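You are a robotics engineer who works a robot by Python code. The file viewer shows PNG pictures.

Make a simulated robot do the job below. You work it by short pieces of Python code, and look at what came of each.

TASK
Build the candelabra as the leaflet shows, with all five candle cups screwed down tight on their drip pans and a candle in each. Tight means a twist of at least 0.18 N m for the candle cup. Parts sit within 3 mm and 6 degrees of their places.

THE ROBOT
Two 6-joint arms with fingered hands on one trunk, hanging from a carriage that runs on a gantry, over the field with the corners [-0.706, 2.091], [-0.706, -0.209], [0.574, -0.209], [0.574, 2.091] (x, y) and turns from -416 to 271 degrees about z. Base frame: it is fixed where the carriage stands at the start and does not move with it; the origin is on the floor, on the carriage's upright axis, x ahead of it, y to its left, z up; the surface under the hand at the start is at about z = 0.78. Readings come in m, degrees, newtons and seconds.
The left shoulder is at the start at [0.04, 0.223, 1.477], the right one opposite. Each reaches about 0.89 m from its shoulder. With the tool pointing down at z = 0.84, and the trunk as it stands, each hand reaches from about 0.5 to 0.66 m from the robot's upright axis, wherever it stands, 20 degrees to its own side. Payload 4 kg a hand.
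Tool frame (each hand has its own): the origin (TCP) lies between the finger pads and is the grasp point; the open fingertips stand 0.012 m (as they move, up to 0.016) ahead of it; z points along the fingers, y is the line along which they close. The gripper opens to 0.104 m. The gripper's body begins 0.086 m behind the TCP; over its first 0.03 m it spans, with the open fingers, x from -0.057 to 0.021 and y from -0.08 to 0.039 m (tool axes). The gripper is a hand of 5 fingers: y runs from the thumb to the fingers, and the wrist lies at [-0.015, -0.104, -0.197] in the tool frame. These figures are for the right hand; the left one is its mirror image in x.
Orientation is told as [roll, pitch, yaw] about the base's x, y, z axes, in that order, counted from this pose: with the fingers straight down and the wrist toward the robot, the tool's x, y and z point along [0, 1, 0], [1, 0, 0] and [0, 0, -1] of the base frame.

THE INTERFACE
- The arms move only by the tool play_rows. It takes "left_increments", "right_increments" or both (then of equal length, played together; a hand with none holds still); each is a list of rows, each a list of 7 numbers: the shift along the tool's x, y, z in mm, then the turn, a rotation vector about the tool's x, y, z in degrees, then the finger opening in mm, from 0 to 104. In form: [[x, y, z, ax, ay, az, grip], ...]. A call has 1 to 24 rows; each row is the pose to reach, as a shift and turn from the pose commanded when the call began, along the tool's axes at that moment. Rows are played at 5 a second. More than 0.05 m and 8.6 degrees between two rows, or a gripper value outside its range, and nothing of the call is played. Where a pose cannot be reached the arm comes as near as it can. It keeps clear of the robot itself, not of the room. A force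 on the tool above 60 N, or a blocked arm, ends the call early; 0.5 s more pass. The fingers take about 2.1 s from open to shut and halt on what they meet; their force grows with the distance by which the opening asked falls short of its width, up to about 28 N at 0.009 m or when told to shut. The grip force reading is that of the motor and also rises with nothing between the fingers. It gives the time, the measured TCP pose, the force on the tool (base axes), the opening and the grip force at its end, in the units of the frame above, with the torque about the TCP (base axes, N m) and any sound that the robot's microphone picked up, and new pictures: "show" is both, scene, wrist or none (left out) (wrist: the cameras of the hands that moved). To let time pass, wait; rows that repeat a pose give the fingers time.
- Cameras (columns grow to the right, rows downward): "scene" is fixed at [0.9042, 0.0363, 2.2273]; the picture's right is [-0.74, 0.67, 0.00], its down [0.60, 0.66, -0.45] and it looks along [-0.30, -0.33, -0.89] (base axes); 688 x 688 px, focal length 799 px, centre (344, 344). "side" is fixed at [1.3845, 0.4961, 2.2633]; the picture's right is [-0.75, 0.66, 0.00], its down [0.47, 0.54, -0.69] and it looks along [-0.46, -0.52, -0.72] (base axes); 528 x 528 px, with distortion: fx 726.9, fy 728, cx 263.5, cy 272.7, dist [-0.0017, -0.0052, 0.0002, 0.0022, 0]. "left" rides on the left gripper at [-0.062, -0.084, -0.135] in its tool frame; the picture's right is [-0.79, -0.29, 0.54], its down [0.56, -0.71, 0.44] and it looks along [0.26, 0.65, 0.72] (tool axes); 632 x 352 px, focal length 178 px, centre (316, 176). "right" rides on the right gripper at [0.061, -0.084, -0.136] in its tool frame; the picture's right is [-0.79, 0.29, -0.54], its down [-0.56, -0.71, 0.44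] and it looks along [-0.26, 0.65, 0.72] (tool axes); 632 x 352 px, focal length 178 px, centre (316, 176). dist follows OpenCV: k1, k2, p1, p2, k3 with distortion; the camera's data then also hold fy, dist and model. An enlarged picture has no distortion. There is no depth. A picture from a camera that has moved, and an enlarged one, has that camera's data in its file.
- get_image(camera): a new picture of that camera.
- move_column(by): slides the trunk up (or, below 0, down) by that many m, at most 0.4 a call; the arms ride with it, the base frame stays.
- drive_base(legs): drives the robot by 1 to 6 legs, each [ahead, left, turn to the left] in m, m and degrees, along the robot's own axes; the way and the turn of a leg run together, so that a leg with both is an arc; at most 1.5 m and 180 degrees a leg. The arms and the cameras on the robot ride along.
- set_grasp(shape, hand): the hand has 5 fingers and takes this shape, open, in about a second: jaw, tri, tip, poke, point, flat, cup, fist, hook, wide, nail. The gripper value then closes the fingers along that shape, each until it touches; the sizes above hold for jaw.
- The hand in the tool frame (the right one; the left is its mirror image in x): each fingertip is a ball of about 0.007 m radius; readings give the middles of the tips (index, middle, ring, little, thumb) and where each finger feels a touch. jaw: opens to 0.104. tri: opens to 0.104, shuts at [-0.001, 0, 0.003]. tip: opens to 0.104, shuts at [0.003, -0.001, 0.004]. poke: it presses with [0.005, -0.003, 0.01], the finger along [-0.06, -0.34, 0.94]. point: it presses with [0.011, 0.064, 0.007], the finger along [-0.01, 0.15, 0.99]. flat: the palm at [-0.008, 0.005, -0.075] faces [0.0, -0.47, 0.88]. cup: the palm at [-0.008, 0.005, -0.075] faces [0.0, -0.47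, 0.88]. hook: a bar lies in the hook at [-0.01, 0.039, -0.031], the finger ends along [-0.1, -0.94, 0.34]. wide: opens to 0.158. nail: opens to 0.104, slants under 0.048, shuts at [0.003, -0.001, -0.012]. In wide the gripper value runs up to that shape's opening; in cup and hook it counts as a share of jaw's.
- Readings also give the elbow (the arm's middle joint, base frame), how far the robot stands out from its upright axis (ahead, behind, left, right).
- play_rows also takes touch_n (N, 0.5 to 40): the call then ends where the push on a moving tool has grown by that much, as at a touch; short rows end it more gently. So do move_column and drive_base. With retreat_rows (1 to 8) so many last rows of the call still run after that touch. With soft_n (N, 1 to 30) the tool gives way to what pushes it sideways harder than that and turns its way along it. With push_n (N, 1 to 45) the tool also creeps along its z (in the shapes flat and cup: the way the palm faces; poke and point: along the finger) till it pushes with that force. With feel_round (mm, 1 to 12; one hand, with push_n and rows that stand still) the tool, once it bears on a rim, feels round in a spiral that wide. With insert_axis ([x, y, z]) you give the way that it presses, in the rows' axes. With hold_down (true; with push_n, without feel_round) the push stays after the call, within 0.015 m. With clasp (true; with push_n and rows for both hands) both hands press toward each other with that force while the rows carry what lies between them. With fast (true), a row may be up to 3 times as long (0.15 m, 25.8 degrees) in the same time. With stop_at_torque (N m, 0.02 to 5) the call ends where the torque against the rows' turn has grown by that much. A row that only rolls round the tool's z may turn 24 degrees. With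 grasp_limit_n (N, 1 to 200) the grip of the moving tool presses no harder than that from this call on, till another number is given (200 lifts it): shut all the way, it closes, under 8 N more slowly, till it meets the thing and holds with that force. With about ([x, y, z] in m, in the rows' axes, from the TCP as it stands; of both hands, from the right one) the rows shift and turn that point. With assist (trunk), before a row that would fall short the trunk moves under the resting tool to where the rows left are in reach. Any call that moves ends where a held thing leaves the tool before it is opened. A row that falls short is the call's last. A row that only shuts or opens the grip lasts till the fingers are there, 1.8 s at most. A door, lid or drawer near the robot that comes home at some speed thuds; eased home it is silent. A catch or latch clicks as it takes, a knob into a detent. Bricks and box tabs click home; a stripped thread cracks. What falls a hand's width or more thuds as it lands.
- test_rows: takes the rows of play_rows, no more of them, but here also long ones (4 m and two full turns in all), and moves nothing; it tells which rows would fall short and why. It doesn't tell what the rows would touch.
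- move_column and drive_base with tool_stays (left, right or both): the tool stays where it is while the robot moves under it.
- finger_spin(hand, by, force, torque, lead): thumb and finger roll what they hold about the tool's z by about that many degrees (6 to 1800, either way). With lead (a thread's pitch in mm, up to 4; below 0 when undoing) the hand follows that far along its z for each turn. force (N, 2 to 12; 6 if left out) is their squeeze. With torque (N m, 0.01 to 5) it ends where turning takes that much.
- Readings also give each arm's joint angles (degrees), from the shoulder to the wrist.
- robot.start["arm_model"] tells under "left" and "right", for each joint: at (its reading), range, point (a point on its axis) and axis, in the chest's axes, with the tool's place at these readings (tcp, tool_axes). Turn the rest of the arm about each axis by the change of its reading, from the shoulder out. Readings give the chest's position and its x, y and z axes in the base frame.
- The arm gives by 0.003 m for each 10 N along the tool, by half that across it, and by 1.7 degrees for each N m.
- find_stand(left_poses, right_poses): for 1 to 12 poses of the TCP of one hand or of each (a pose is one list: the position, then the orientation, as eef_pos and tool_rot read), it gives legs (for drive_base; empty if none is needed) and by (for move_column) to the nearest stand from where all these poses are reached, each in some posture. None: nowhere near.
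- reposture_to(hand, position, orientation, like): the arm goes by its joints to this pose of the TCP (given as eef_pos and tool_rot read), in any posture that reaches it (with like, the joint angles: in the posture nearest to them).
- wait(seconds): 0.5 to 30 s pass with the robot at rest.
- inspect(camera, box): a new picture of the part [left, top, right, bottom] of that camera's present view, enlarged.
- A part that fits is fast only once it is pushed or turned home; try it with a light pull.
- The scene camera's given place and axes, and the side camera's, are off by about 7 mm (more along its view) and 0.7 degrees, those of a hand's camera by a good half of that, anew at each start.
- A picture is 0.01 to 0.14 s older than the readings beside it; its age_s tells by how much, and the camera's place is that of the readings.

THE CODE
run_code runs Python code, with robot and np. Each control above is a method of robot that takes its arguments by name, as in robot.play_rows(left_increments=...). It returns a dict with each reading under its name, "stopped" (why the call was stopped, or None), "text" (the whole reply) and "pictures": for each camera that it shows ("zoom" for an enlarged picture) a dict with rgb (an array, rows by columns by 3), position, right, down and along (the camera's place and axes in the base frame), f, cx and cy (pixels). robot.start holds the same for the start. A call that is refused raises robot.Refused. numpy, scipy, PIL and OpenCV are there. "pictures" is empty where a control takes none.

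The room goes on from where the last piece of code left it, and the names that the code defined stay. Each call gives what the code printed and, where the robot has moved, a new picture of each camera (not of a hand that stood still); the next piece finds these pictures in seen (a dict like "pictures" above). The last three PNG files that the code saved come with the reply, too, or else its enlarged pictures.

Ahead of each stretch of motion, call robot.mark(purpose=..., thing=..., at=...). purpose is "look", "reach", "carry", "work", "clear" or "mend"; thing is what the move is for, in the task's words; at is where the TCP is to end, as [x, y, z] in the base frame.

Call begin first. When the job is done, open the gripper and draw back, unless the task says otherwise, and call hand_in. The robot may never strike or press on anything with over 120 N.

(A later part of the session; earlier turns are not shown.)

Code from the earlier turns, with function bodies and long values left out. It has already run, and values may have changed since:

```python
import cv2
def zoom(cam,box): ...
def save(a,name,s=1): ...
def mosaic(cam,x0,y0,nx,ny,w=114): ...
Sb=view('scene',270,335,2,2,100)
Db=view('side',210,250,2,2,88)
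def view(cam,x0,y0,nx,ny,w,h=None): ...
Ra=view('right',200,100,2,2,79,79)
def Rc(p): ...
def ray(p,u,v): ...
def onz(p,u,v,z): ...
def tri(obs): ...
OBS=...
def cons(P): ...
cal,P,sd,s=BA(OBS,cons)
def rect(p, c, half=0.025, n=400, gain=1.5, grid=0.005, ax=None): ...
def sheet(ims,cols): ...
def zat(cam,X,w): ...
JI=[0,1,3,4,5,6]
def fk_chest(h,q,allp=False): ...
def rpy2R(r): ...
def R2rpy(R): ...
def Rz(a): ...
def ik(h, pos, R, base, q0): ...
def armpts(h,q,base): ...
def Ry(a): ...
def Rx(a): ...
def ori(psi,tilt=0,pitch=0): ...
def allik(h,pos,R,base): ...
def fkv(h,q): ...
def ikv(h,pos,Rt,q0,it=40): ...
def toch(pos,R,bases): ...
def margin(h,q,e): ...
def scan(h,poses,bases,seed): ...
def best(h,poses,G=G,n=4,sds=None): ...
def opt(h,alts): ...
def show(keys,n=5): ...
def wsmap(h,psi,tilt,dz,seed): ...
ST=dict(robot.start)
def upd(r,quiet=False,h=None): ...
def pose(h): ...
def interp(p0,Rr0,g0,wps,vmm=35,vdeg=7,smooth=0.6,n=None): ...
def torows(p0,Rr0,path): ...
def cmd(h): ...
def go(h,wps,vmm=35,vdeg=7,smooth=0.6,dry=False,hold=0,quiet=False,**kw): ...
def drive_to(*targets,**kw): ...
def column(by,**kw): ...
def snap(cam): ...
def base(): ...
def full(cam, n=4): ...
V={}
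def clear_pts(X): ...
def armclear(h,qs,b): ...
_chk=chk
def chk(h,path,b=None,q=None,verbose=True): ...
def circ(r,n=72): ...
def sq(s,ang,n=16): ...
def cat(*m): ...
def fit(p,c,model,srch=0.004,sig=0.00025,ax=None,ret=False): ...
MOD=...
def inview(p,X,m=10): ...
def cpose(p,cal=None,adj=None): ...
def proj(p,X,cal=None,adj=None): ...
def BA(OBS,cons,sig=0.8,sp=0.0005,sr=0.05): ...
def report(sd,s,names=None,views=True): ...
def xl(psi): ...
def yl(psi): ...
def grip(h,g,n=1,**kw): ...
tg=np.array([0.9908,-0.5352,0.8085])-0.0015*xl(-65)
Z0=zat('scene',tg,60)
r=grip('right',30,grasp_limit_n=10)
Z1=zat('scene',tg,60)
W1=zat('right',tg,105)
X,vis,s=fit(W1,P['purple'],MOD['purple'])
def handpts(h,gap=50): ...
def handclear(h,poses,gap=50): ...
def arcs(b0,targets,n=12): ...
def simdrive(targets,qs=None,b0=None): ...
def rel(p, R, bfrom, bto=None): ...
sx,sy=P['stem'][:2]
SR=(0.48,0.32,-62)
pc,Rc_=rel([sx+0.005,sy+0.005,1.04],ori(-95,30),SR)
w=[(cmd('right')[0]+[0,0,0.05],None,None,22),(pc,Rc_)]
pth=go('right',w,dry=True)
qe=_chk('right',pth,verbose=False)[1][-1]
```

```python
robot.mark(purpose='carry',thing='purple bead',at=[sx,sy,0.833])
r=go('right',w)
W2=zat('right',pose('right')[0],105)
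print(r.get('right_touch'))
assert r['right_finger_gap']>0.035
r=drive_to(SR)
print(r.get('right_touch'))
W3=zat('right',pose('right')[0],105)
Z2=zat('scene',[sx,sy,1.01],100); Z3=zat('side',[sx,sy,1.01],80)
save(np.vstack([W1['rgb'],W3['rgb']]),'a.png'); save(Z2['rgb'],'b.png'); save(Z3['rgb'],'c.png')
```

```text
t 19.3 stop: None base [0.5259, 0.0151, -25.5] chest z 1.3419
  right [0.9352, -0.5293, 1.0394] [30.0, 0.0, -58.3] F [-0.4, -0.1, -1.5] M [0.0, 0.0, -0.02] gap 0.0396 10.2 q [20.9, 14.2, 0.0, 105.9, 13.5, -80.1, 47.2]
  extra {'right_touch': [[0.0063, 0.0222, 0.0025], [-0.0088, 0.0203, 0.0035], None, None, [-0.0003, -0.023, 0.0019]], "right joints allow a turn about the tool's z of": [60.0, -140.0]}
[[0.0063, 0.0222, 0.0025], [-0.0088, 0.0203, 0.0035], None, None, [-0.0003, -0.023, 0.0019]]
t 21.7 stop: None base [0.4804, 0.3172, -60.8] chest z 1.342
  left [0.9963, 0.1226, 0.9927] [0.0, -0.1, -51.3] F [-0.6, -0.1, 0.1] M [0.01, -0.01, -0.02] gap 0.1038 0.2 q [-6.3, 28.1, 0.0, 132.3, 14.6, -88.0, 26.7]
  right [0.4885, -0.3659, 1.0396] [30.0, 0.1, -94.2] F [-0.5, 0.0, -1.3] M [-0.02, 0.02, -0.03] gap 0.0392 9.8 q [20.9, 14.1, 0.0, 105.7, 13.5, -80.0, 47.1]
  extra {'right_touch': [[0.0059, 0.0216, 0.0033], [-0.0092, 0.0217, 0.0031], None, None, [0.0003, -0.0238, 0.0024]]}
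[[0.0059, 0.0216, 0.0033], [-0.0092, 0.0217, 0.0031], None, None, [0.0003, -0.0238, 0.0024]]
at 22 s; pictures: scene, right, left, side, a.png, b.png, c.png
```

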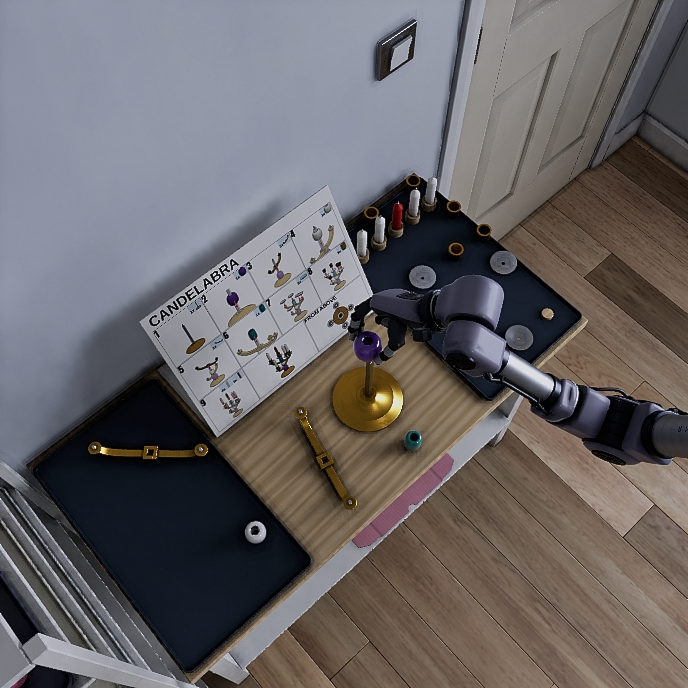

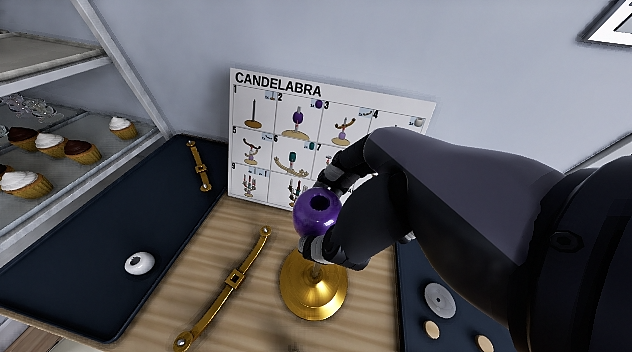

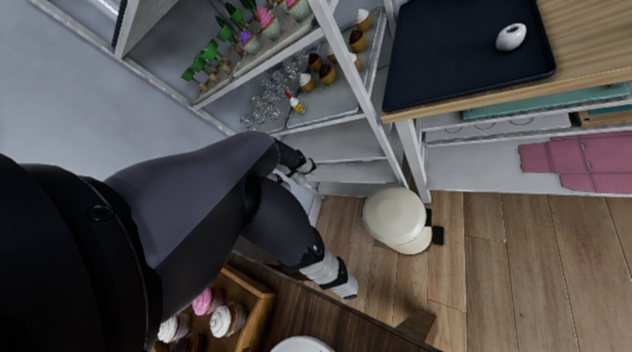

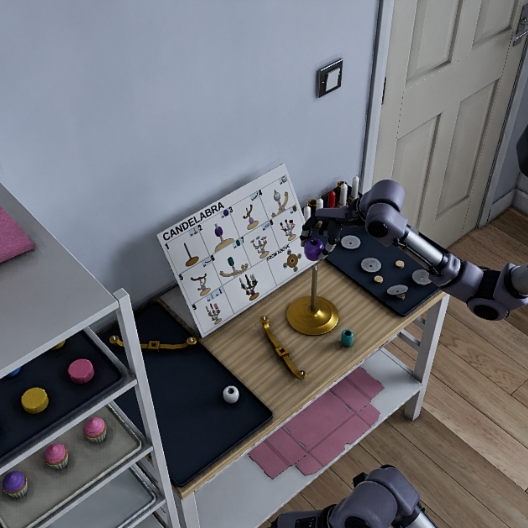

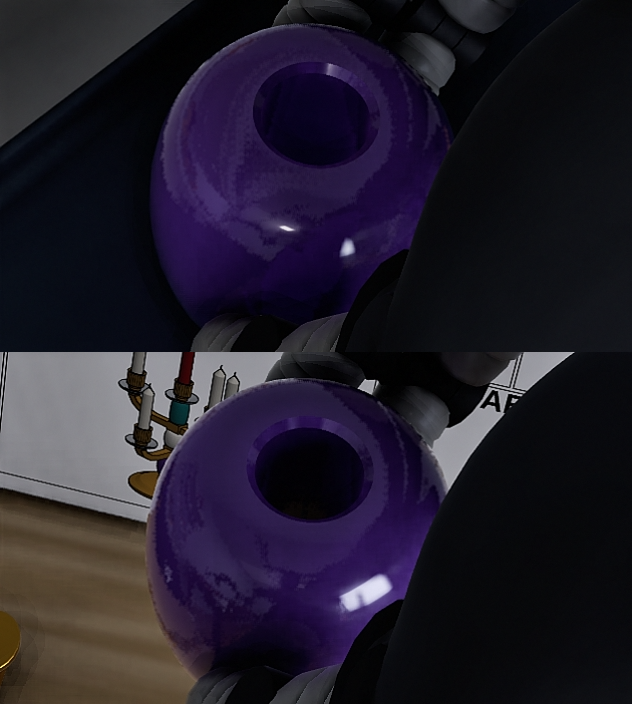

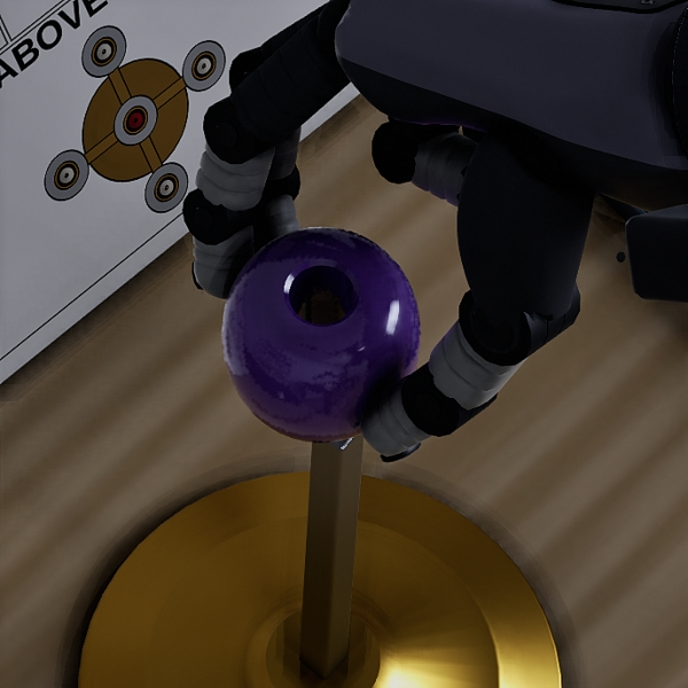

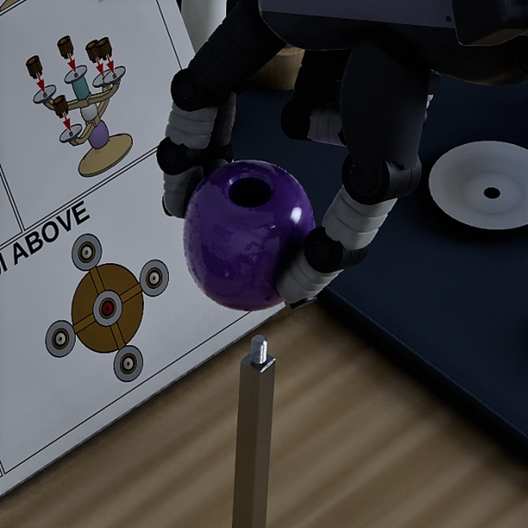

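```python
V['r5']=full('right'); V['r5']['vid']='r5'; W3['vid']='r5'
def addobs(vw,names,srch=0.004,tag=''):
    ims=[]
    for n in names:
        X,vis,s=fit(vw,P[n],MOD[n],srch); cv2.putText(vis,tag+' '+n,(3,15),0,.5,(255,255,0)); ims.append(vis)
        OBS.setdefault(n,[]); OBS[n]=[o for o in OBS[n] if o[0] is not vw]+[(vw,*proj(vw,X))]; print(tag,n,((X-P[n])*1000).round(1),round(s,2))
    return ims
ims=addobs(V['r5'],['A1','A2','Ahub','B1','B2','Bhub','white','p3','k3','k1'],tag='r5')
# stem top with square model
best_=[]
for a in np.arange(4,13,1.):
    best_.append((a,[round(fit(p,P['stem'],sq(.0098,a),0.001)[2],2) for p in (Sb,Db,Z3)]))
print(best_)
P['foot']=np.array([sx,sy,0.783]); 
for rr in (0.066,0.067,0.068,0.069,0.07): print(rr,fit(Sb,P['foot'],circ(rr,144),0.003)[::2])
P['held']=pose('right')[0]+[0.002,0,0.018]
for rr in (0.008,0.0085,0.0088,0.0091): print(rr,[fit(p,P['held'],circ(rr),0.004)[::2] for p in (W3,Z2,Z3)])
ims+=[fit(p,P['held'],circ(.0088),0.004)[1] for p in (W3,Z2,Z3)]
ims+=[fit(p,P['stem'],sq(.0098,8),0.001)[1] for p in (Sb,Db,Z3,Ra)]
save(sheet(ims,6),'a.png')
```

```text
r5 A1 [0.3 1.9 0. ] 3.13
r5 A2 [0.4 1.5 0. ] 3.23
r5 Ahub [0.7 1.7 0. ] 3.86
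r5 B1 [-1.4  3.   0. ] 3.2
r5 B2 [-0.7  2.4  0. ] 3.64
r5 Bhub [-0.8  2.9  0. ] 3.08
r5 white [-0.   1.6  0. ] 5.06
r5 p3 [1. 2. 0.] 5.51
r5 k3 [1.1 1.8 0. ] 4.48
r5 k1 [1.3 2.  0. ] 3.52
[(np.float64(4.0), [np.float64(2.56), np.float64(2.44), np.float64(2.56)]), (np.float64(5.0), [np.float64(2.68), np.float64(2.49), np.float64(2.61)]), (np.float64(6.0), [np.float64(2.82), np.float64(2.57), np.float64(2.67)]), (np.float64(7.0), [np.float64(2.94), np.float64(2.68), np.float64(2.77)]), (np.float64(8.0), [np.float64(3.0), np.float64(2.75), np.float64(2.82)]), (np.float64(9.0), [np.float64(3.02), np.float64(2.74), np.float64(2.82)]), (np.float64(10.0), [np.float64(3.01), np.float64(2.72), np.float64(2.81)]), (np.float64(11.0), [np.float64(2.96), np.float64(2.7), np.float64(2.79)]), (np.float64(12.0), [np.float64(2.91), np.float64(2.67), np.float64(2.74)])]
0.066 (array([ 0.4768, -0.3675,  0.783 ]), np.float64(2.7397748298723217))
0.067 (array([ 0.4771, -0.3686,  0.783 ]), np.float64(2.9787279255390615))
0.068 (array([ 0.4778, -0.3696,  0.783 ]), np.float64(4.52341631986901))
0.069 (array([ 0.4785, -0.3702,  0.783 ]), np.float64(3.8610737144322016))
0.07 (array([ 0.4788, -0.3713,  0.783 ]), np.float64(3.463290264862675))
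0.008 [(array([ 0.4911, -0.3639,  1.0576]), np.float64(3.0068100514618408)), (array([ 0.4906, -0.3655,  1.0576]), np.float64(3.2918848442013493)), (array([ 0.4908, -0.366 ,  1.0576]), np.float64(3.0246912070635776))]
0.0085 [(array([ 0.4907, -0.3651,  1.0576]), np.float64(2.377732716843593)), (array([ 0.4903, -0.3651,  1.0576]), np.float64(2.315087619795262)), (array([ 0.4907, -0.3673,  1.0576]), np.float64(2.2283201131063093))]
0.0088 [(array([ 0.4912, -0.365 ,  1.0576]), np.float64(2.5251112574905807)), (array([ 0.4902, -0.3665,  1.0576]), np.float64(2.344615376212781)), (array([ 0.4899, -0.3671,  1.0576]), np.float64(2.4470795995353236))]
0.0091 [(array([ 0.4913, -0.3651,  1.0576]), np.float64(2.4407130686888396)), (array([ 0.4902, -0.3665,  1.0576]), np.float64(2.573301977461753)), (array([ 0.4899, -0.3671,  1.0576]), np.float64(2.3970070935466454))]
at 22 s; pictures: a.png
```

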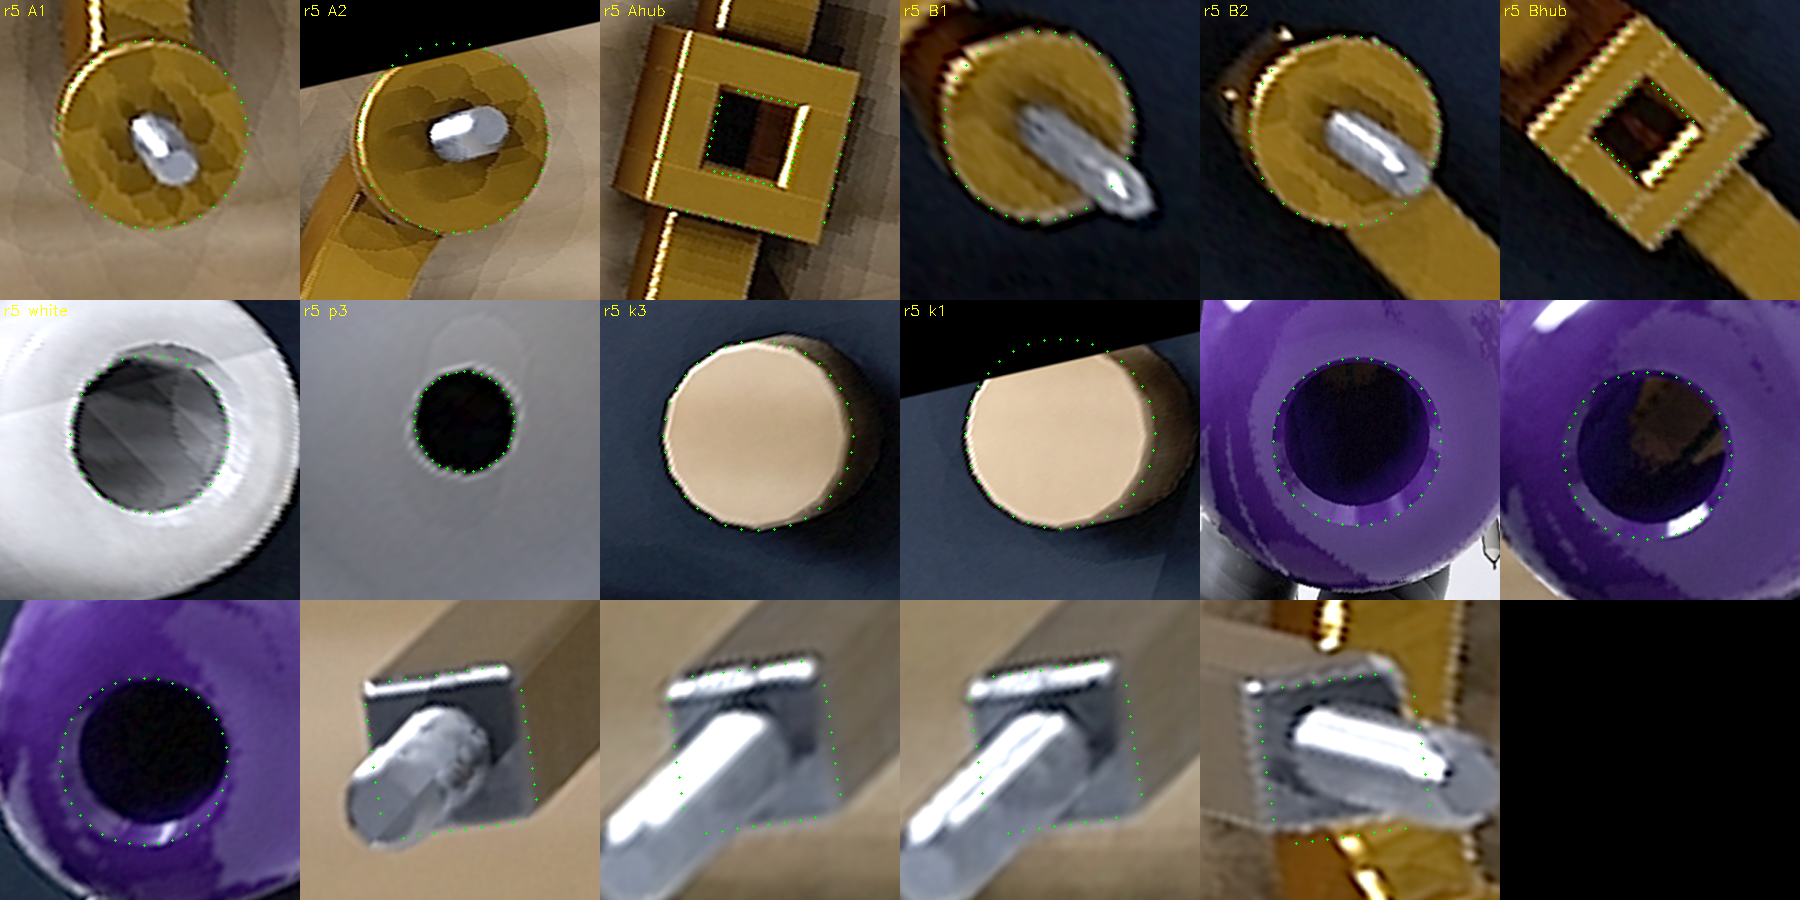

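```python
OBS['held']=[(p,*proj(p,fit(p,P['held'],circ(.0089),0.004)[0])) for p in (W3,Z2,Z3)]
OBS['stem']=[(p,*proj(p,fit(p,P['stem'],sq(.0098,9),0.001)[0])) for p in (Sb,Db)]+[OBS['stem'][2]]
MOD['foot']=circ(.0682,144); OBS['foot']=[]
ims=[]
for vw in (Sb,Db,Ra,V['r5']): ims+=addobs(vw,['foot'],0.003)
V['l1']=full('left'); V['l1']['vid']='l1'
ims+=addobs(V['l1'],['white'],0.008,'l1')
_cons=cons
def cons(P): return _cons(P)+list((P['foot'][:2]-P['boss'][:2])/0.0003)
sd,s=BA(OBS,cons); report(sd,s)
save(sheet(ims,5),'a.png')
```

```text
foot [-0.2 -0.4  0. ] 4.88
 foot [-0.1 -0.2  0. ] 4.91
 foot [-0.6 -0.5  0. ] 4.35
 foot [0.3 1.3 0. ] 3.81
l1 white [ 2.8 -0.5  0. ] 3.53
scene [-2.361   2.4842  3.309 ] [-0.5236 -0.0033  0.13  ] sd [1.965  2.1645 2.0617]
side [-0.4048  2.0569  7.4368] [-0.5608 -0.4957  0.5784] sd [2.4375 3.017  2.3564]
left [-2.0933 -1.4498  3.8382] [0.4685 0.0125 0.2666] sd [1.6279 1.5848 2.0504]
right [-3.8598 -1.1904  3.9904] [ 0.2557 -0.2338 -0.011 ] sd [0.703  0.8058 1.7978]
l0 [0.37 0.18 0.13] [ 0.003 -0.028  0.013]
l1 [-0.3   0.13 -0.1 ] [ 0.015  0.014 -0.026]
r0 [-0.17 -0.12  0.16] [ 0.008 -0.022 -0.04 ]
r1 [-0.31  0.05 -0.56] [0.008 0.037 0.016]
r2 [ 0.38 -0.15 -0.22] [ 0.003 -0.004 -0.003]
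r3 [ 0.01 -0.03  0.23] [-0.007  0.005  0.009]
r5 [-0.01 -0.05  0.35] [-0.025 -0.009  0.012]
stem [ 0.4799 -0.3697  0.9576] [0.7 0.8 1.8] [0.5, 0.4, 0.8]
boss [ 0.4798 -0.3698  0.8039] [0.7 0.8 1.9] [0.3, 0.3, 0.2]
A1 [ 0.6019 -0.4248  0.8115] [0.7 0.8 1.9] [0.4, 0.2, 0.2, 0.2, 0.6, 0.2]
A2 [ 0.6494 -0.2344  0.8116] [0.7 0.7 1.9] [0.2, 0.5, 0.4, 0.2, 0.7, 0.1]
Ahub [ 0.6258 -0.3298  0.7912] [0.7 0.7 1.9] [0.5, 0.7, 0.7, 0.0, 1.2, 0.5, 0.6]
B1 [ 0.9297 -0.6257  0.8156] [0.9 0.8 2. ] [0.4, 0.1, 0.3, 0.1, 0.3]
B2 [ 0.787  -0.4909  0.8156] [0.7 0.7 2. ] [0.2, 0.1, 0.1, 0.4, 0.4]
Bhub [ 0.8581 -0.5582  0.7953] [0.8 0.8 2. ] [0.6, 0.6, 0.8, 0.7, 0.6, 0.5]
teal [ 0.4805 -0.245   0.8185] [0.7 0.8 1.9] [0.1, 0.1, 0.1]
white [ 0.8075 -0.311   0.8106] [0.7 0.7 1.9] [0.1, 0.3, 0.1, 0.5, 0.4, 0.4, 0.1, 0.4]
purple [ 0.9925 -0.5364  0.824 ] [0.9 0.8 2.1] [0.3, 1.2, 0.5, 0.4, 0.5]
p1 [ 0.2111 -0.4908  0.7821] [1.4 1.3 2.8] [0.3, 0.4]
p2 [ 0.0598 -0.4016  0.7828] [1.7 1.4 2.8] [0.1, 0.1]
p3 [ 0.2351 -0.3887  0.782 ] [0.9 1.  2.1] [0.2, 0.6, 0.2, 0.1]
p4 [ 0.171  -0.2585  0.7901] [1.3 1.1 2.5] [0.1, 0.1]
p5 [ 0.2568 -0.2706  0.7886] [0.9 1.  2. ] [0.2, 1.0, 0.8]
k1 [ 0.1712 -0.3385  0.7867] [1.  1.  2.1] [0.4, 0.2, 0.4]
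k2 [ 0.0831 -0.2584  0.7867] [1.1 1.1 2.1] [0.3, 0.4]
k3 [ 0.2593 -0.3386  0.7867] [0.9 0.9 2. ] [0.3, 0.3, 0.4, 0.1]
c1 [ 0.0458 -0.4766  0.812 ] [1.6 1.4 2.6] [0.0, 0.0]
c2 [ 0.1241 -0.483   0.812 ] [1.4 1.3 2.6] [0.1, 0.1]
cand1 [ 0.2708 -0.6136  0.8879] [1.3 1.4 2.7] [0.1, 0.1]
leafR [ 0.3255 -0.5034  0.7791] [0.9 1.  2.1] [1.0, 0.2, 1.5]
leafL [ 0.7461 -0.5036  0.7792] [0.8 0.8 2.1] [0.3, 0.4]
held [ 0.4921 -0.3667  1.0563] [0.7 0.9 1.9] [0.2, 0.5, 0.7]
foot [ 0.4798 -0.37    0.7804] [0.7 0.8 1.9] [0.1, 0.0, 0.3, 0.4]
cost 24.245389780292044 130
at 22 s; pictures: a.png
```

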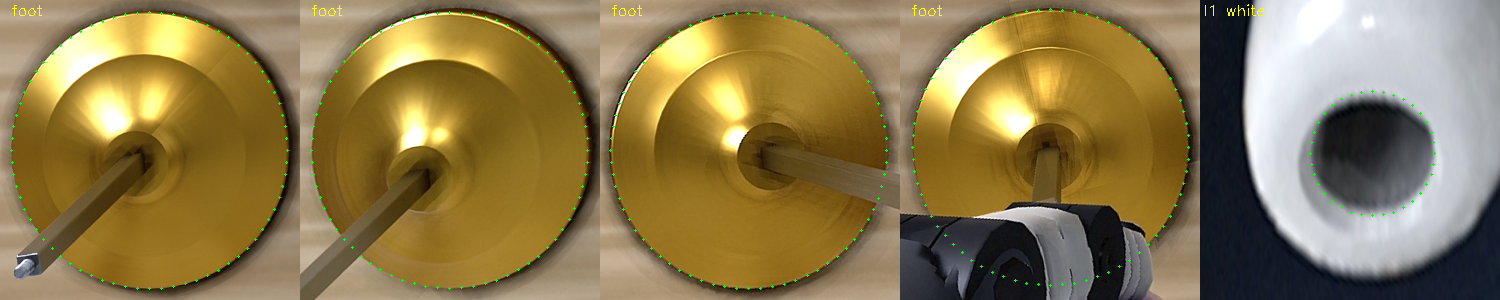

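```python
sx,sy=P['stem'][:2]
def mv(h,d,vmm=15,**kw): return go(h,[(cmd(h)[0]+np.array(d),)],vmm=vmm,**kw)
def trifit(cams,X,model,srch=0.003,w={'scene':60,'side':50,'right':105,'left':105}):
    vs=[zat(c,X,w[c]) if isinstance(c,str) else c for c in cams]; ims=[];obs=[]
    for p in vs:
        Y,vis,s=fit(p,X,model,srch); ims.append(vis); obs.append((p,*proj(p,Y))); print('  ',p['cam'],Y,round(s,2))
    return obs,ims,vs
r=mv('right',[sx-P['held'][0],sy-P['held'][1],-0.040])
obs,ims,vs=trifit(['scene','side','right'],np.array([sx,sy,1.0163]),circ(.0089))
print(tri(obs[:2]),tri(obs)); print(sx,sy)
save(sheet(ims,3),'a.png'); save(zat('side',[sx,sy,0.98],70)['rgb'],'b.png')
```

```text
t 23.7 stop: None base [0.4805, 0.3177, -60.8] chest z 1.342
  right [0.479, -0.368, 1.0005] [30.0, 0.0, -94.2] F [-0.5, 0.2, -1.6] M [0.03, 0.02, 0.0] gap 0.0392 9.8 q [17.4, 15.5, 0.0, 102.4, 14.7, -73.1, 46.6]
  extra {'right_touch': [[0.0064, 0.0224, 0.0027], [-0.0101, 0.0214, 0.0027], None, None, [-0.0001, -0.0242, 0.0026]], "right joints allow a turn about the tool's z of": [80.0, -150.0]}
   scene [ 0.48   -0.3688  1.0163] 2.61
   side [ 0.4801 -0.3691  1.0163] 2.64
   right [ 0.4799 -0.3704  1.0163] 2.56
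(array([ 0.4802, -0.3688,  1.0166]), array([0.0002, 0.0002])) (array([ 0.4801, -0.3691,  1.0168]), array([0.0005, 0.0004, 0.0008]))
0.4799397137543248 -0.3696909174099495
at 24 s; pictures: scene, right, side, a.png, b.png
```

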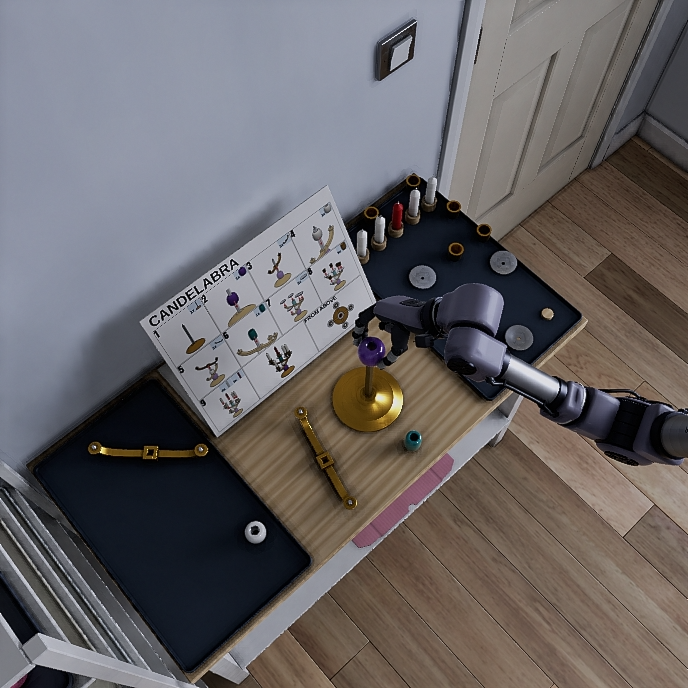

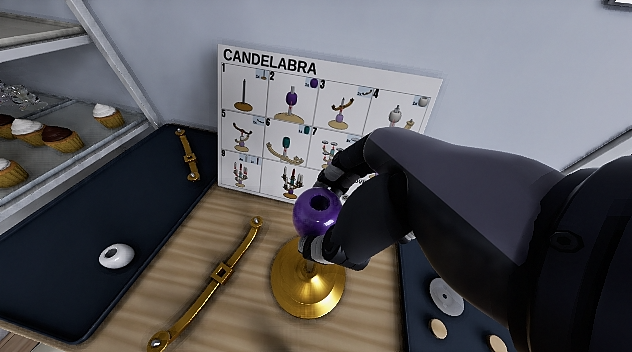

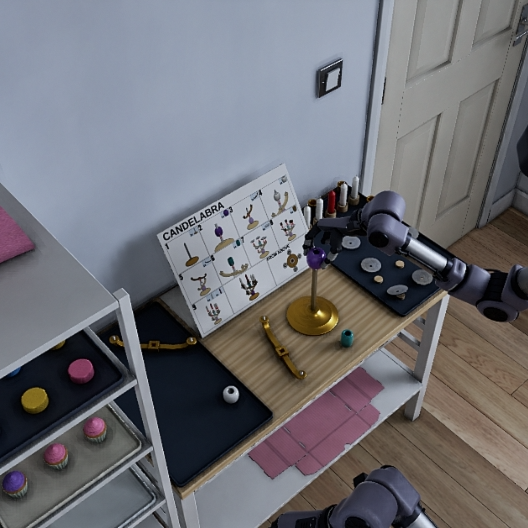

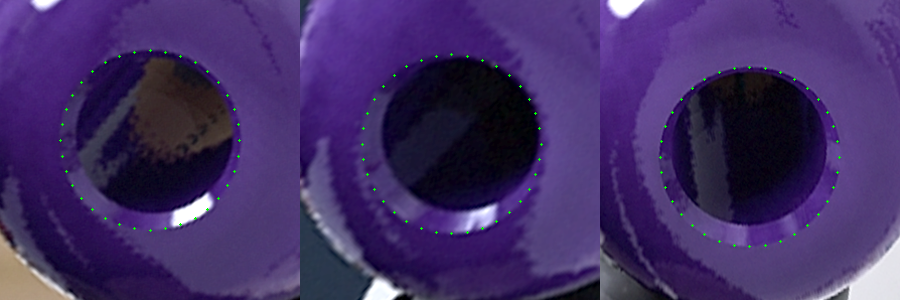

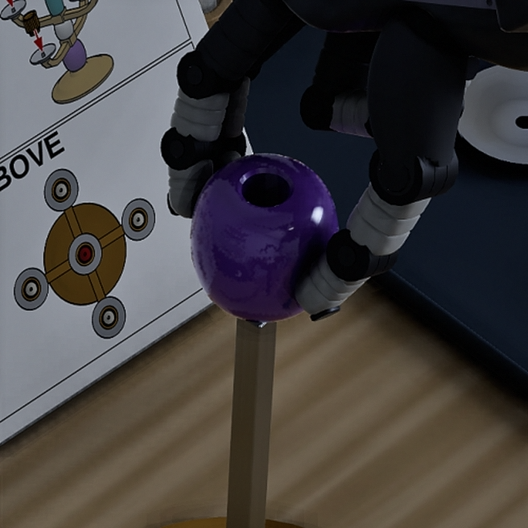

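```python
c=cmd('right')[0]; d=np.array([-0.0002,-0.0008,0])
r=go('right',[(c+d+[0,0,-0.006],),(c+d+[0,0,-0.075],)],vmm=6,touch_n=3)
save(zat('side',[sx,sy,0.95],100)['rgb'],'b.png'); save(zat('right',pose('right')[0],210)['rgb'],'a.png')
```

```text
t 27.4 stop: None base [0.4805, 0.3177, -60.8] chest z 1.342
  right [0.4777, -0.37, 0.9241] [30.0, 0.0, -94.2] F [0.2, -0.2, -1.2] M [0.02, -0.02, 0.03] gap 0.0398 10.2 q [14.0, 13.4, 0.0, 93.2, 13.6, -60.9, 43.9]
  extra {'right_touch': [[0.0058, 0.0219, 0.0026], [-0.0085, 0.0213, 0.0032], None, None, [-0.0007, -0.0228, 0.0017]], "right joints allow a turn about the tool's z of": [130.0, -120.0]}
at 27 s; pictures: scene, right, side, b.png, a.png
```

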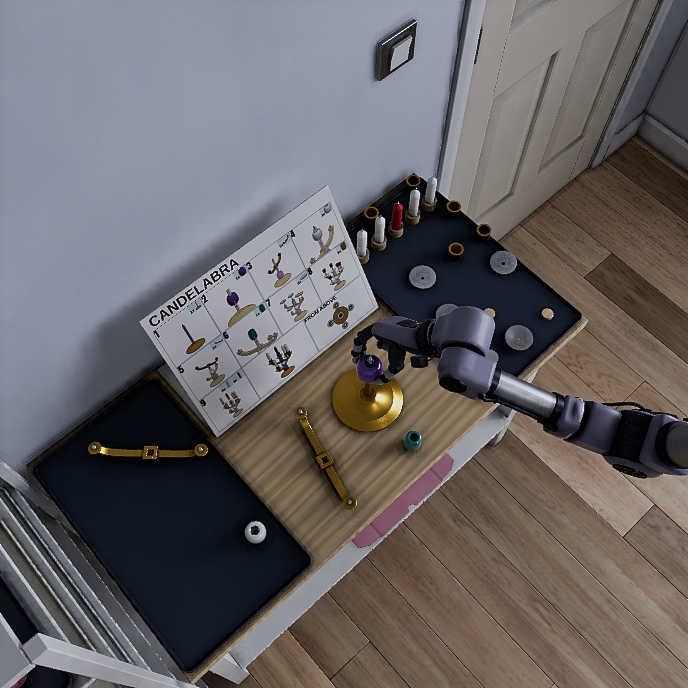

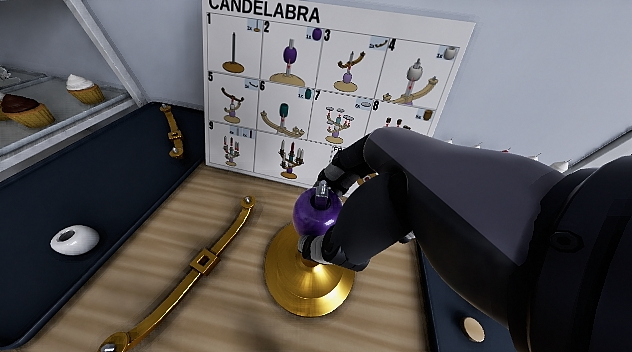

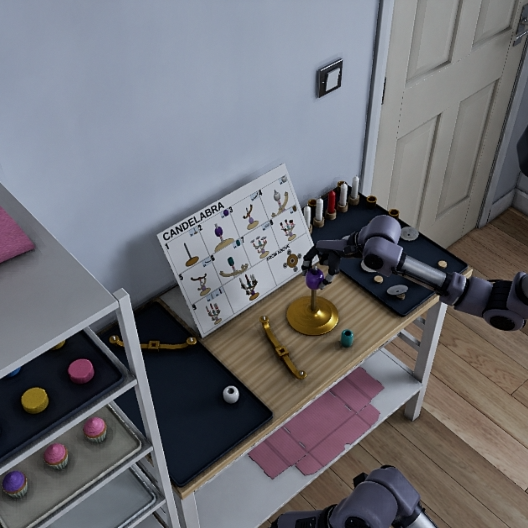

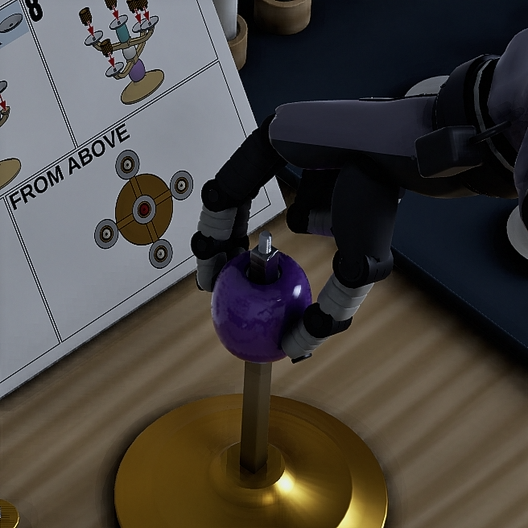

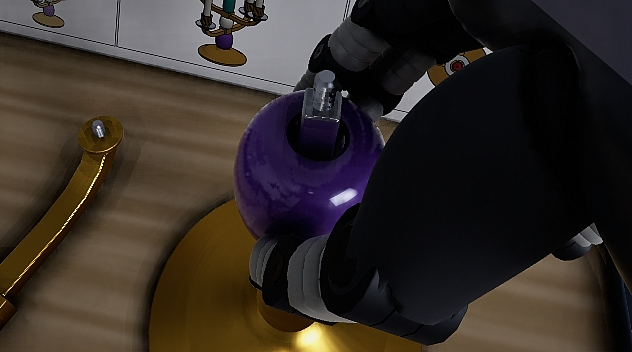

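```python
c=cmd('right')[0]
r=go('right',[(c+[0,0,-0.085],None,None,10),(c+[0,0,-0.098],None,None,2)],touch_n=2.5)
save(zat('side',[sx,sy,0.88],140)['rgb'],'b.png')
print(r['text'][:600])
```

```text
t 32.5 stop: stopped in row 16 (right hand): the force on the tool changed by as much as was asked; the commanded pose now lies on the row's line, as far along as the tool got base [0.4805, 0.3177, -60.8] chest z 1.3419
  right [0.4766, -0.3702, 0.8331] [30.0, 0.1, -94.2] F [0.5, 0.3, -0.8] M [0.0, -0.03, 0.01] gap 0.04 10.2 q [13.6, 10.9, 0.0, 77.8, 13.7, -45.5, 39.6]
  extra {'right_touch': [[0.0053, 0.0211, 0.0019], [-0.0097, 0.02, 0.0026], None, None, [-0.0001, -0.0243, 0.0018]], "right joints allow a turn about the tool's z of": [110.0, -80.0], 'stopped in row 16 (right hand)': "the force on the tool changed by as much as was asked; the commanded pose now lies on the row's line, as far along as the tool got"}
time_s: 32.5
left_eef_pos: [0.9961, 0.1228, 0.9925]
left_tool_rot: [0.0, -0.1, -51.3]
left_force: [-0.1, 0.7, -0.5]
left_moment: [-0.01, 0.0, -0.02]
left_finger_gap: 0.1038
left_grasp_force: 0.0
left_shape: jaw
left_fingertips: [[-0.0114, 0.0575, 0.0034], [0.0103, 0.0587, 0.0035], [0.0316, 0.0589, -0.0001], [0.0554, 0.0546, -0.0171], [0.0, -0.059, 0.0028]]
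left_joint angles: [-6.3, 28.1, 0.0, 132.3, 14.6, -88.0, 26.8]
left_elbow: [0.8334, 0.4697, 1.0377]
right_eef_pos: [0.4766, -0.3702, 0.8331]
right_tool_rot: [30.0, 0.1, -94.2]
right_force: [0.5, 0.3, -0.8]
right_moment: [0.0, -0.03, 0.01]
ri
at 33 s; pictures: scene, right, side, b.png
```

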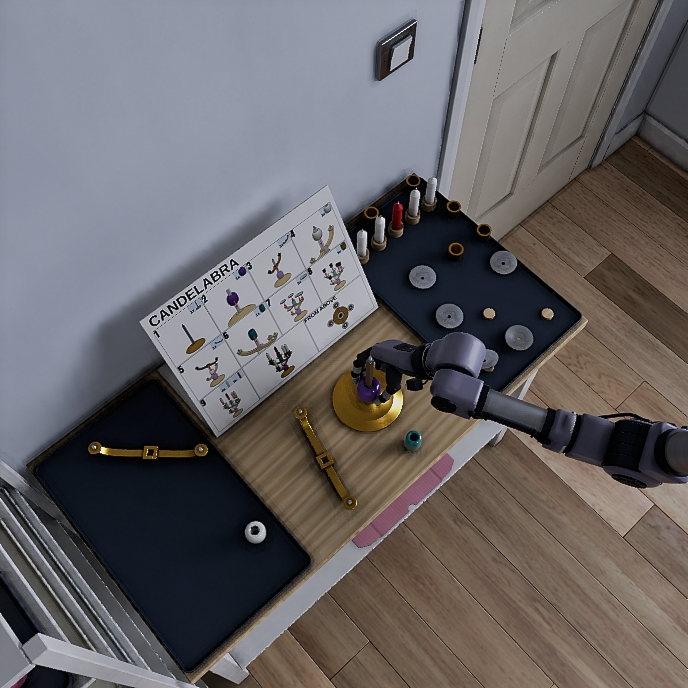

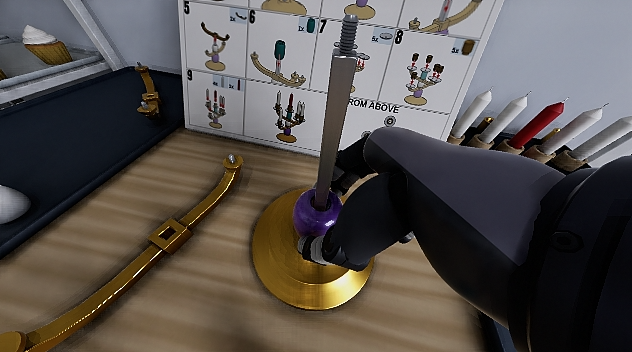

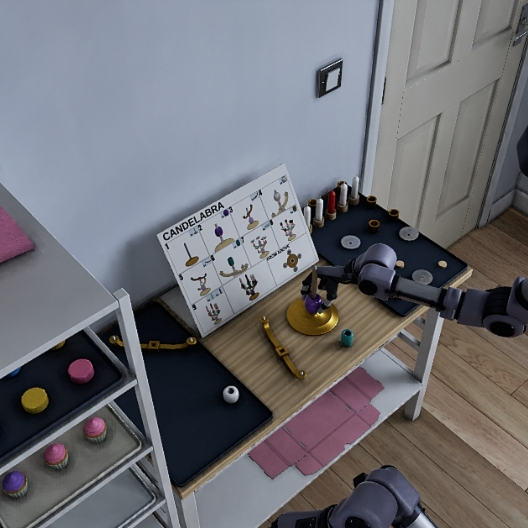

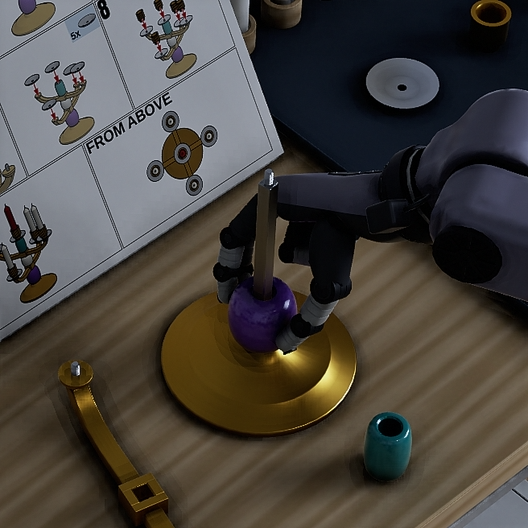

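```python
V['r6']=full('right'); V['r6']['vid']='r6'
Zs=zat('right',[sx,sy,0.962],158)
cp=cpose(Zs)[0]; hd_=np.array([sx,sy,0])-cp*[1,1,0]; hd_/=np.linalg.norm(hd_); side_=np.cross(hd_,[0,0,1])
save(rect(Zs,[sx,sy,0.962],0.01,700,grid=0.001,ax=(side_,np.array([0,0,1.]))),'a.png')
save(V['r6']['rgb'][250:800,1700:2528],'c.png',1.5)
robot.mark(purpose='clear',thing='purple bead',at=[0.44,-0.36,0.87])
r=grip('right',62)
tg=np.array([P['teal'][0],P['teal'][1],0.805])-0.0015*xl(-85)
robot.mark(purpose='reach',thing='teal bead',at=tg.tolist())
w=[([0.445,-0.368,0.866],None,66,20),([0.428,-0.32,0.885],None,60,25),(tg+[-0.008,0,0.05],ori(-85,25),54,25),(tg,None,54,16)]
pth=go('right',w,dry=True); print(handclear('right',pth))
```

```text
t 34.1 stop: None base [0.4805, 0.3177, -60.8] chest z 1.342
  right [0.4766, -0.3701, 0.8331] [30.0, 0.1, -94.2] F [-0.1, 0.5, -0.5] M [0.04, 0.02, -0.03] gap 0.062 0.1 q [13.6, 10.9, 0.0, 77.8, 13.7, -45.4, 39.6]
  extra {'left_mean force': [-0.25, -0.13, -0.07], 'right_mean force': [0.02, 0.0, -0.33], "right joints allow a turn about the tool's z of": [110.0, -80.0]}
  tips [[0.009, 0.0377, 0.0039], [-0.0106, 0.0381, 0.0039], [-0.0258, -0.0072, -0.0559], [-0.0416, -0.0099, -0.0618], [-0.0004, -0.0402, 0.0027]]
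 chk 14 rows; margins [34, 36, 38, 39, 40, 40, 38, 35, 32, 30, 29, 29, 28, 28] q end [ -3.   5.  96.  10. -49.  31.] max step 6.0 elbow [0.2788 0.153  0.9982] wrist [ 0.3734 -0.1496  0.9775]
 arm clearance {'wall': 0.37, 'shelf': 0.58, 'leaf': 0.226, 'cand': 0.059, 'table': 0.098}
{'wall': 0.282, 'shelf': 0.555, 'leaf': 0.102, 'cand': 0.0, 'table': 0.0}
at 34 s; pictures: scene, right, side, a.png, c.png
```

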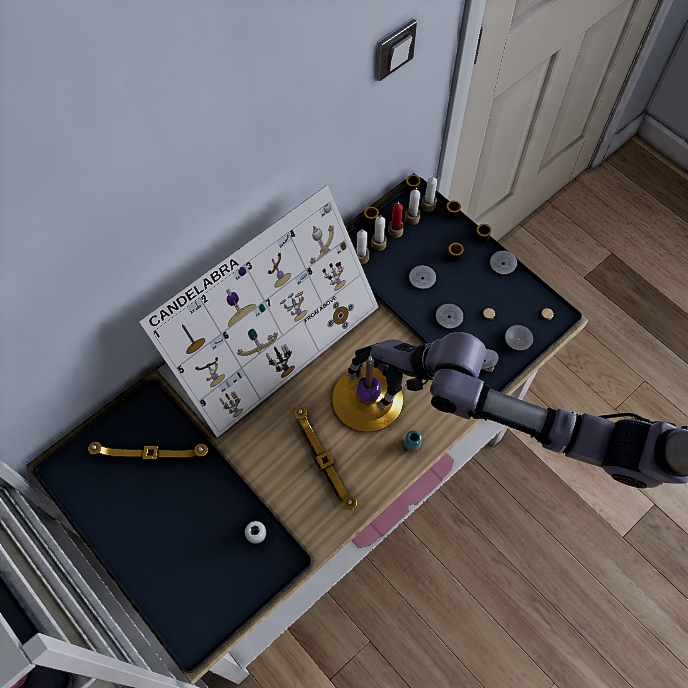

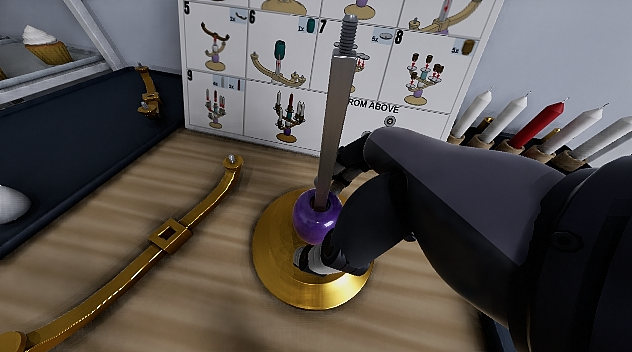

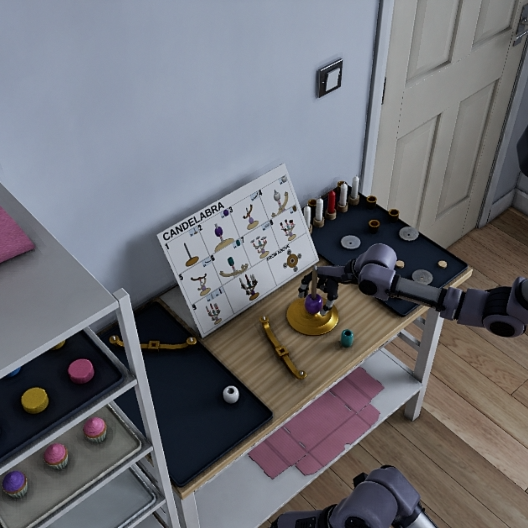

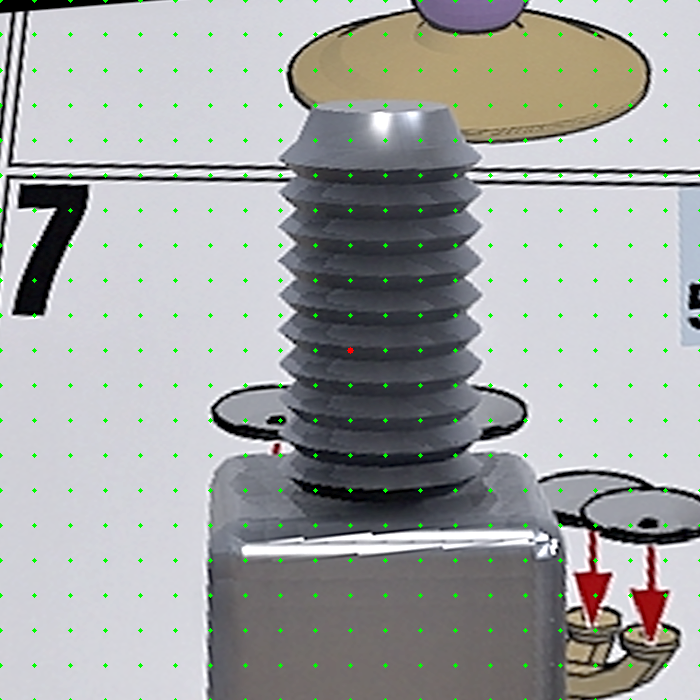

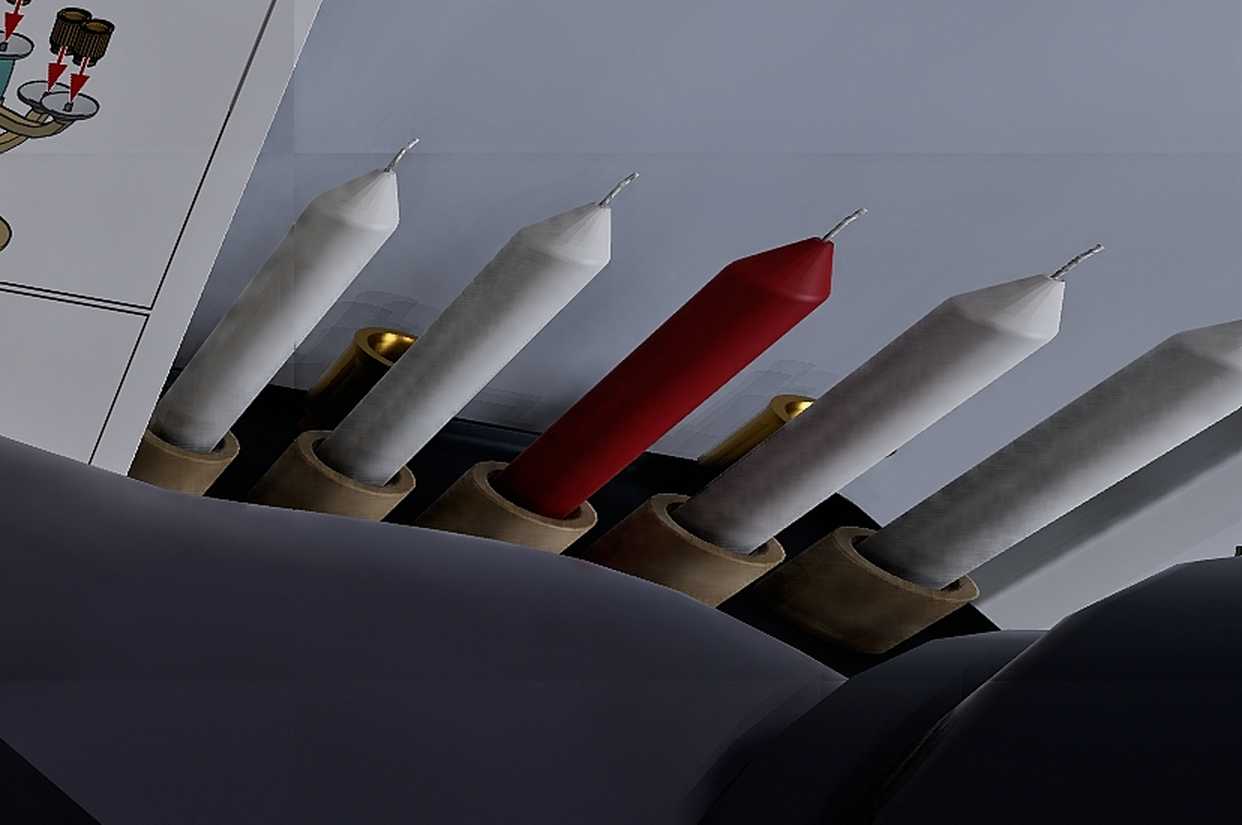

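```python
r=go('right',w)
Z0=zat('scene',tg,70); W0=zat('right',tg,158)
print(fit(Z0,P['teal'],MOD['teal'])[0],fit(W0,P['teal'],MOD['teal'])[0],P['teal'])
save(Z0['rgb'],'a.png'); save(W0['rgb'],'b.png')
```

```text
t 37.3 stop: None base [0.4805, 0.3177, -60.8] chest z 1.342
  right [0.4816, -0.2458, 0.8035] [25.0, 0.2, -85.2] F [-1.1, 0.1, 0.6] M [-0.01, -0.01, -0.01] gap 0.0547 0.0 q [-3.1, 5.0, 0.0, 95.7, 9.6, -49.3, 31.2]
  extra {"right joints allow a turn about the tool's z of": [150.0, -180.0]}
[ 0.4806 -0.245   0.8185] [ 0.48   -0.245   0.8185] [ 0.4805 -0.245   0.8185]
at 37 s; pictures: scene, right, side, a.png, b.png
```

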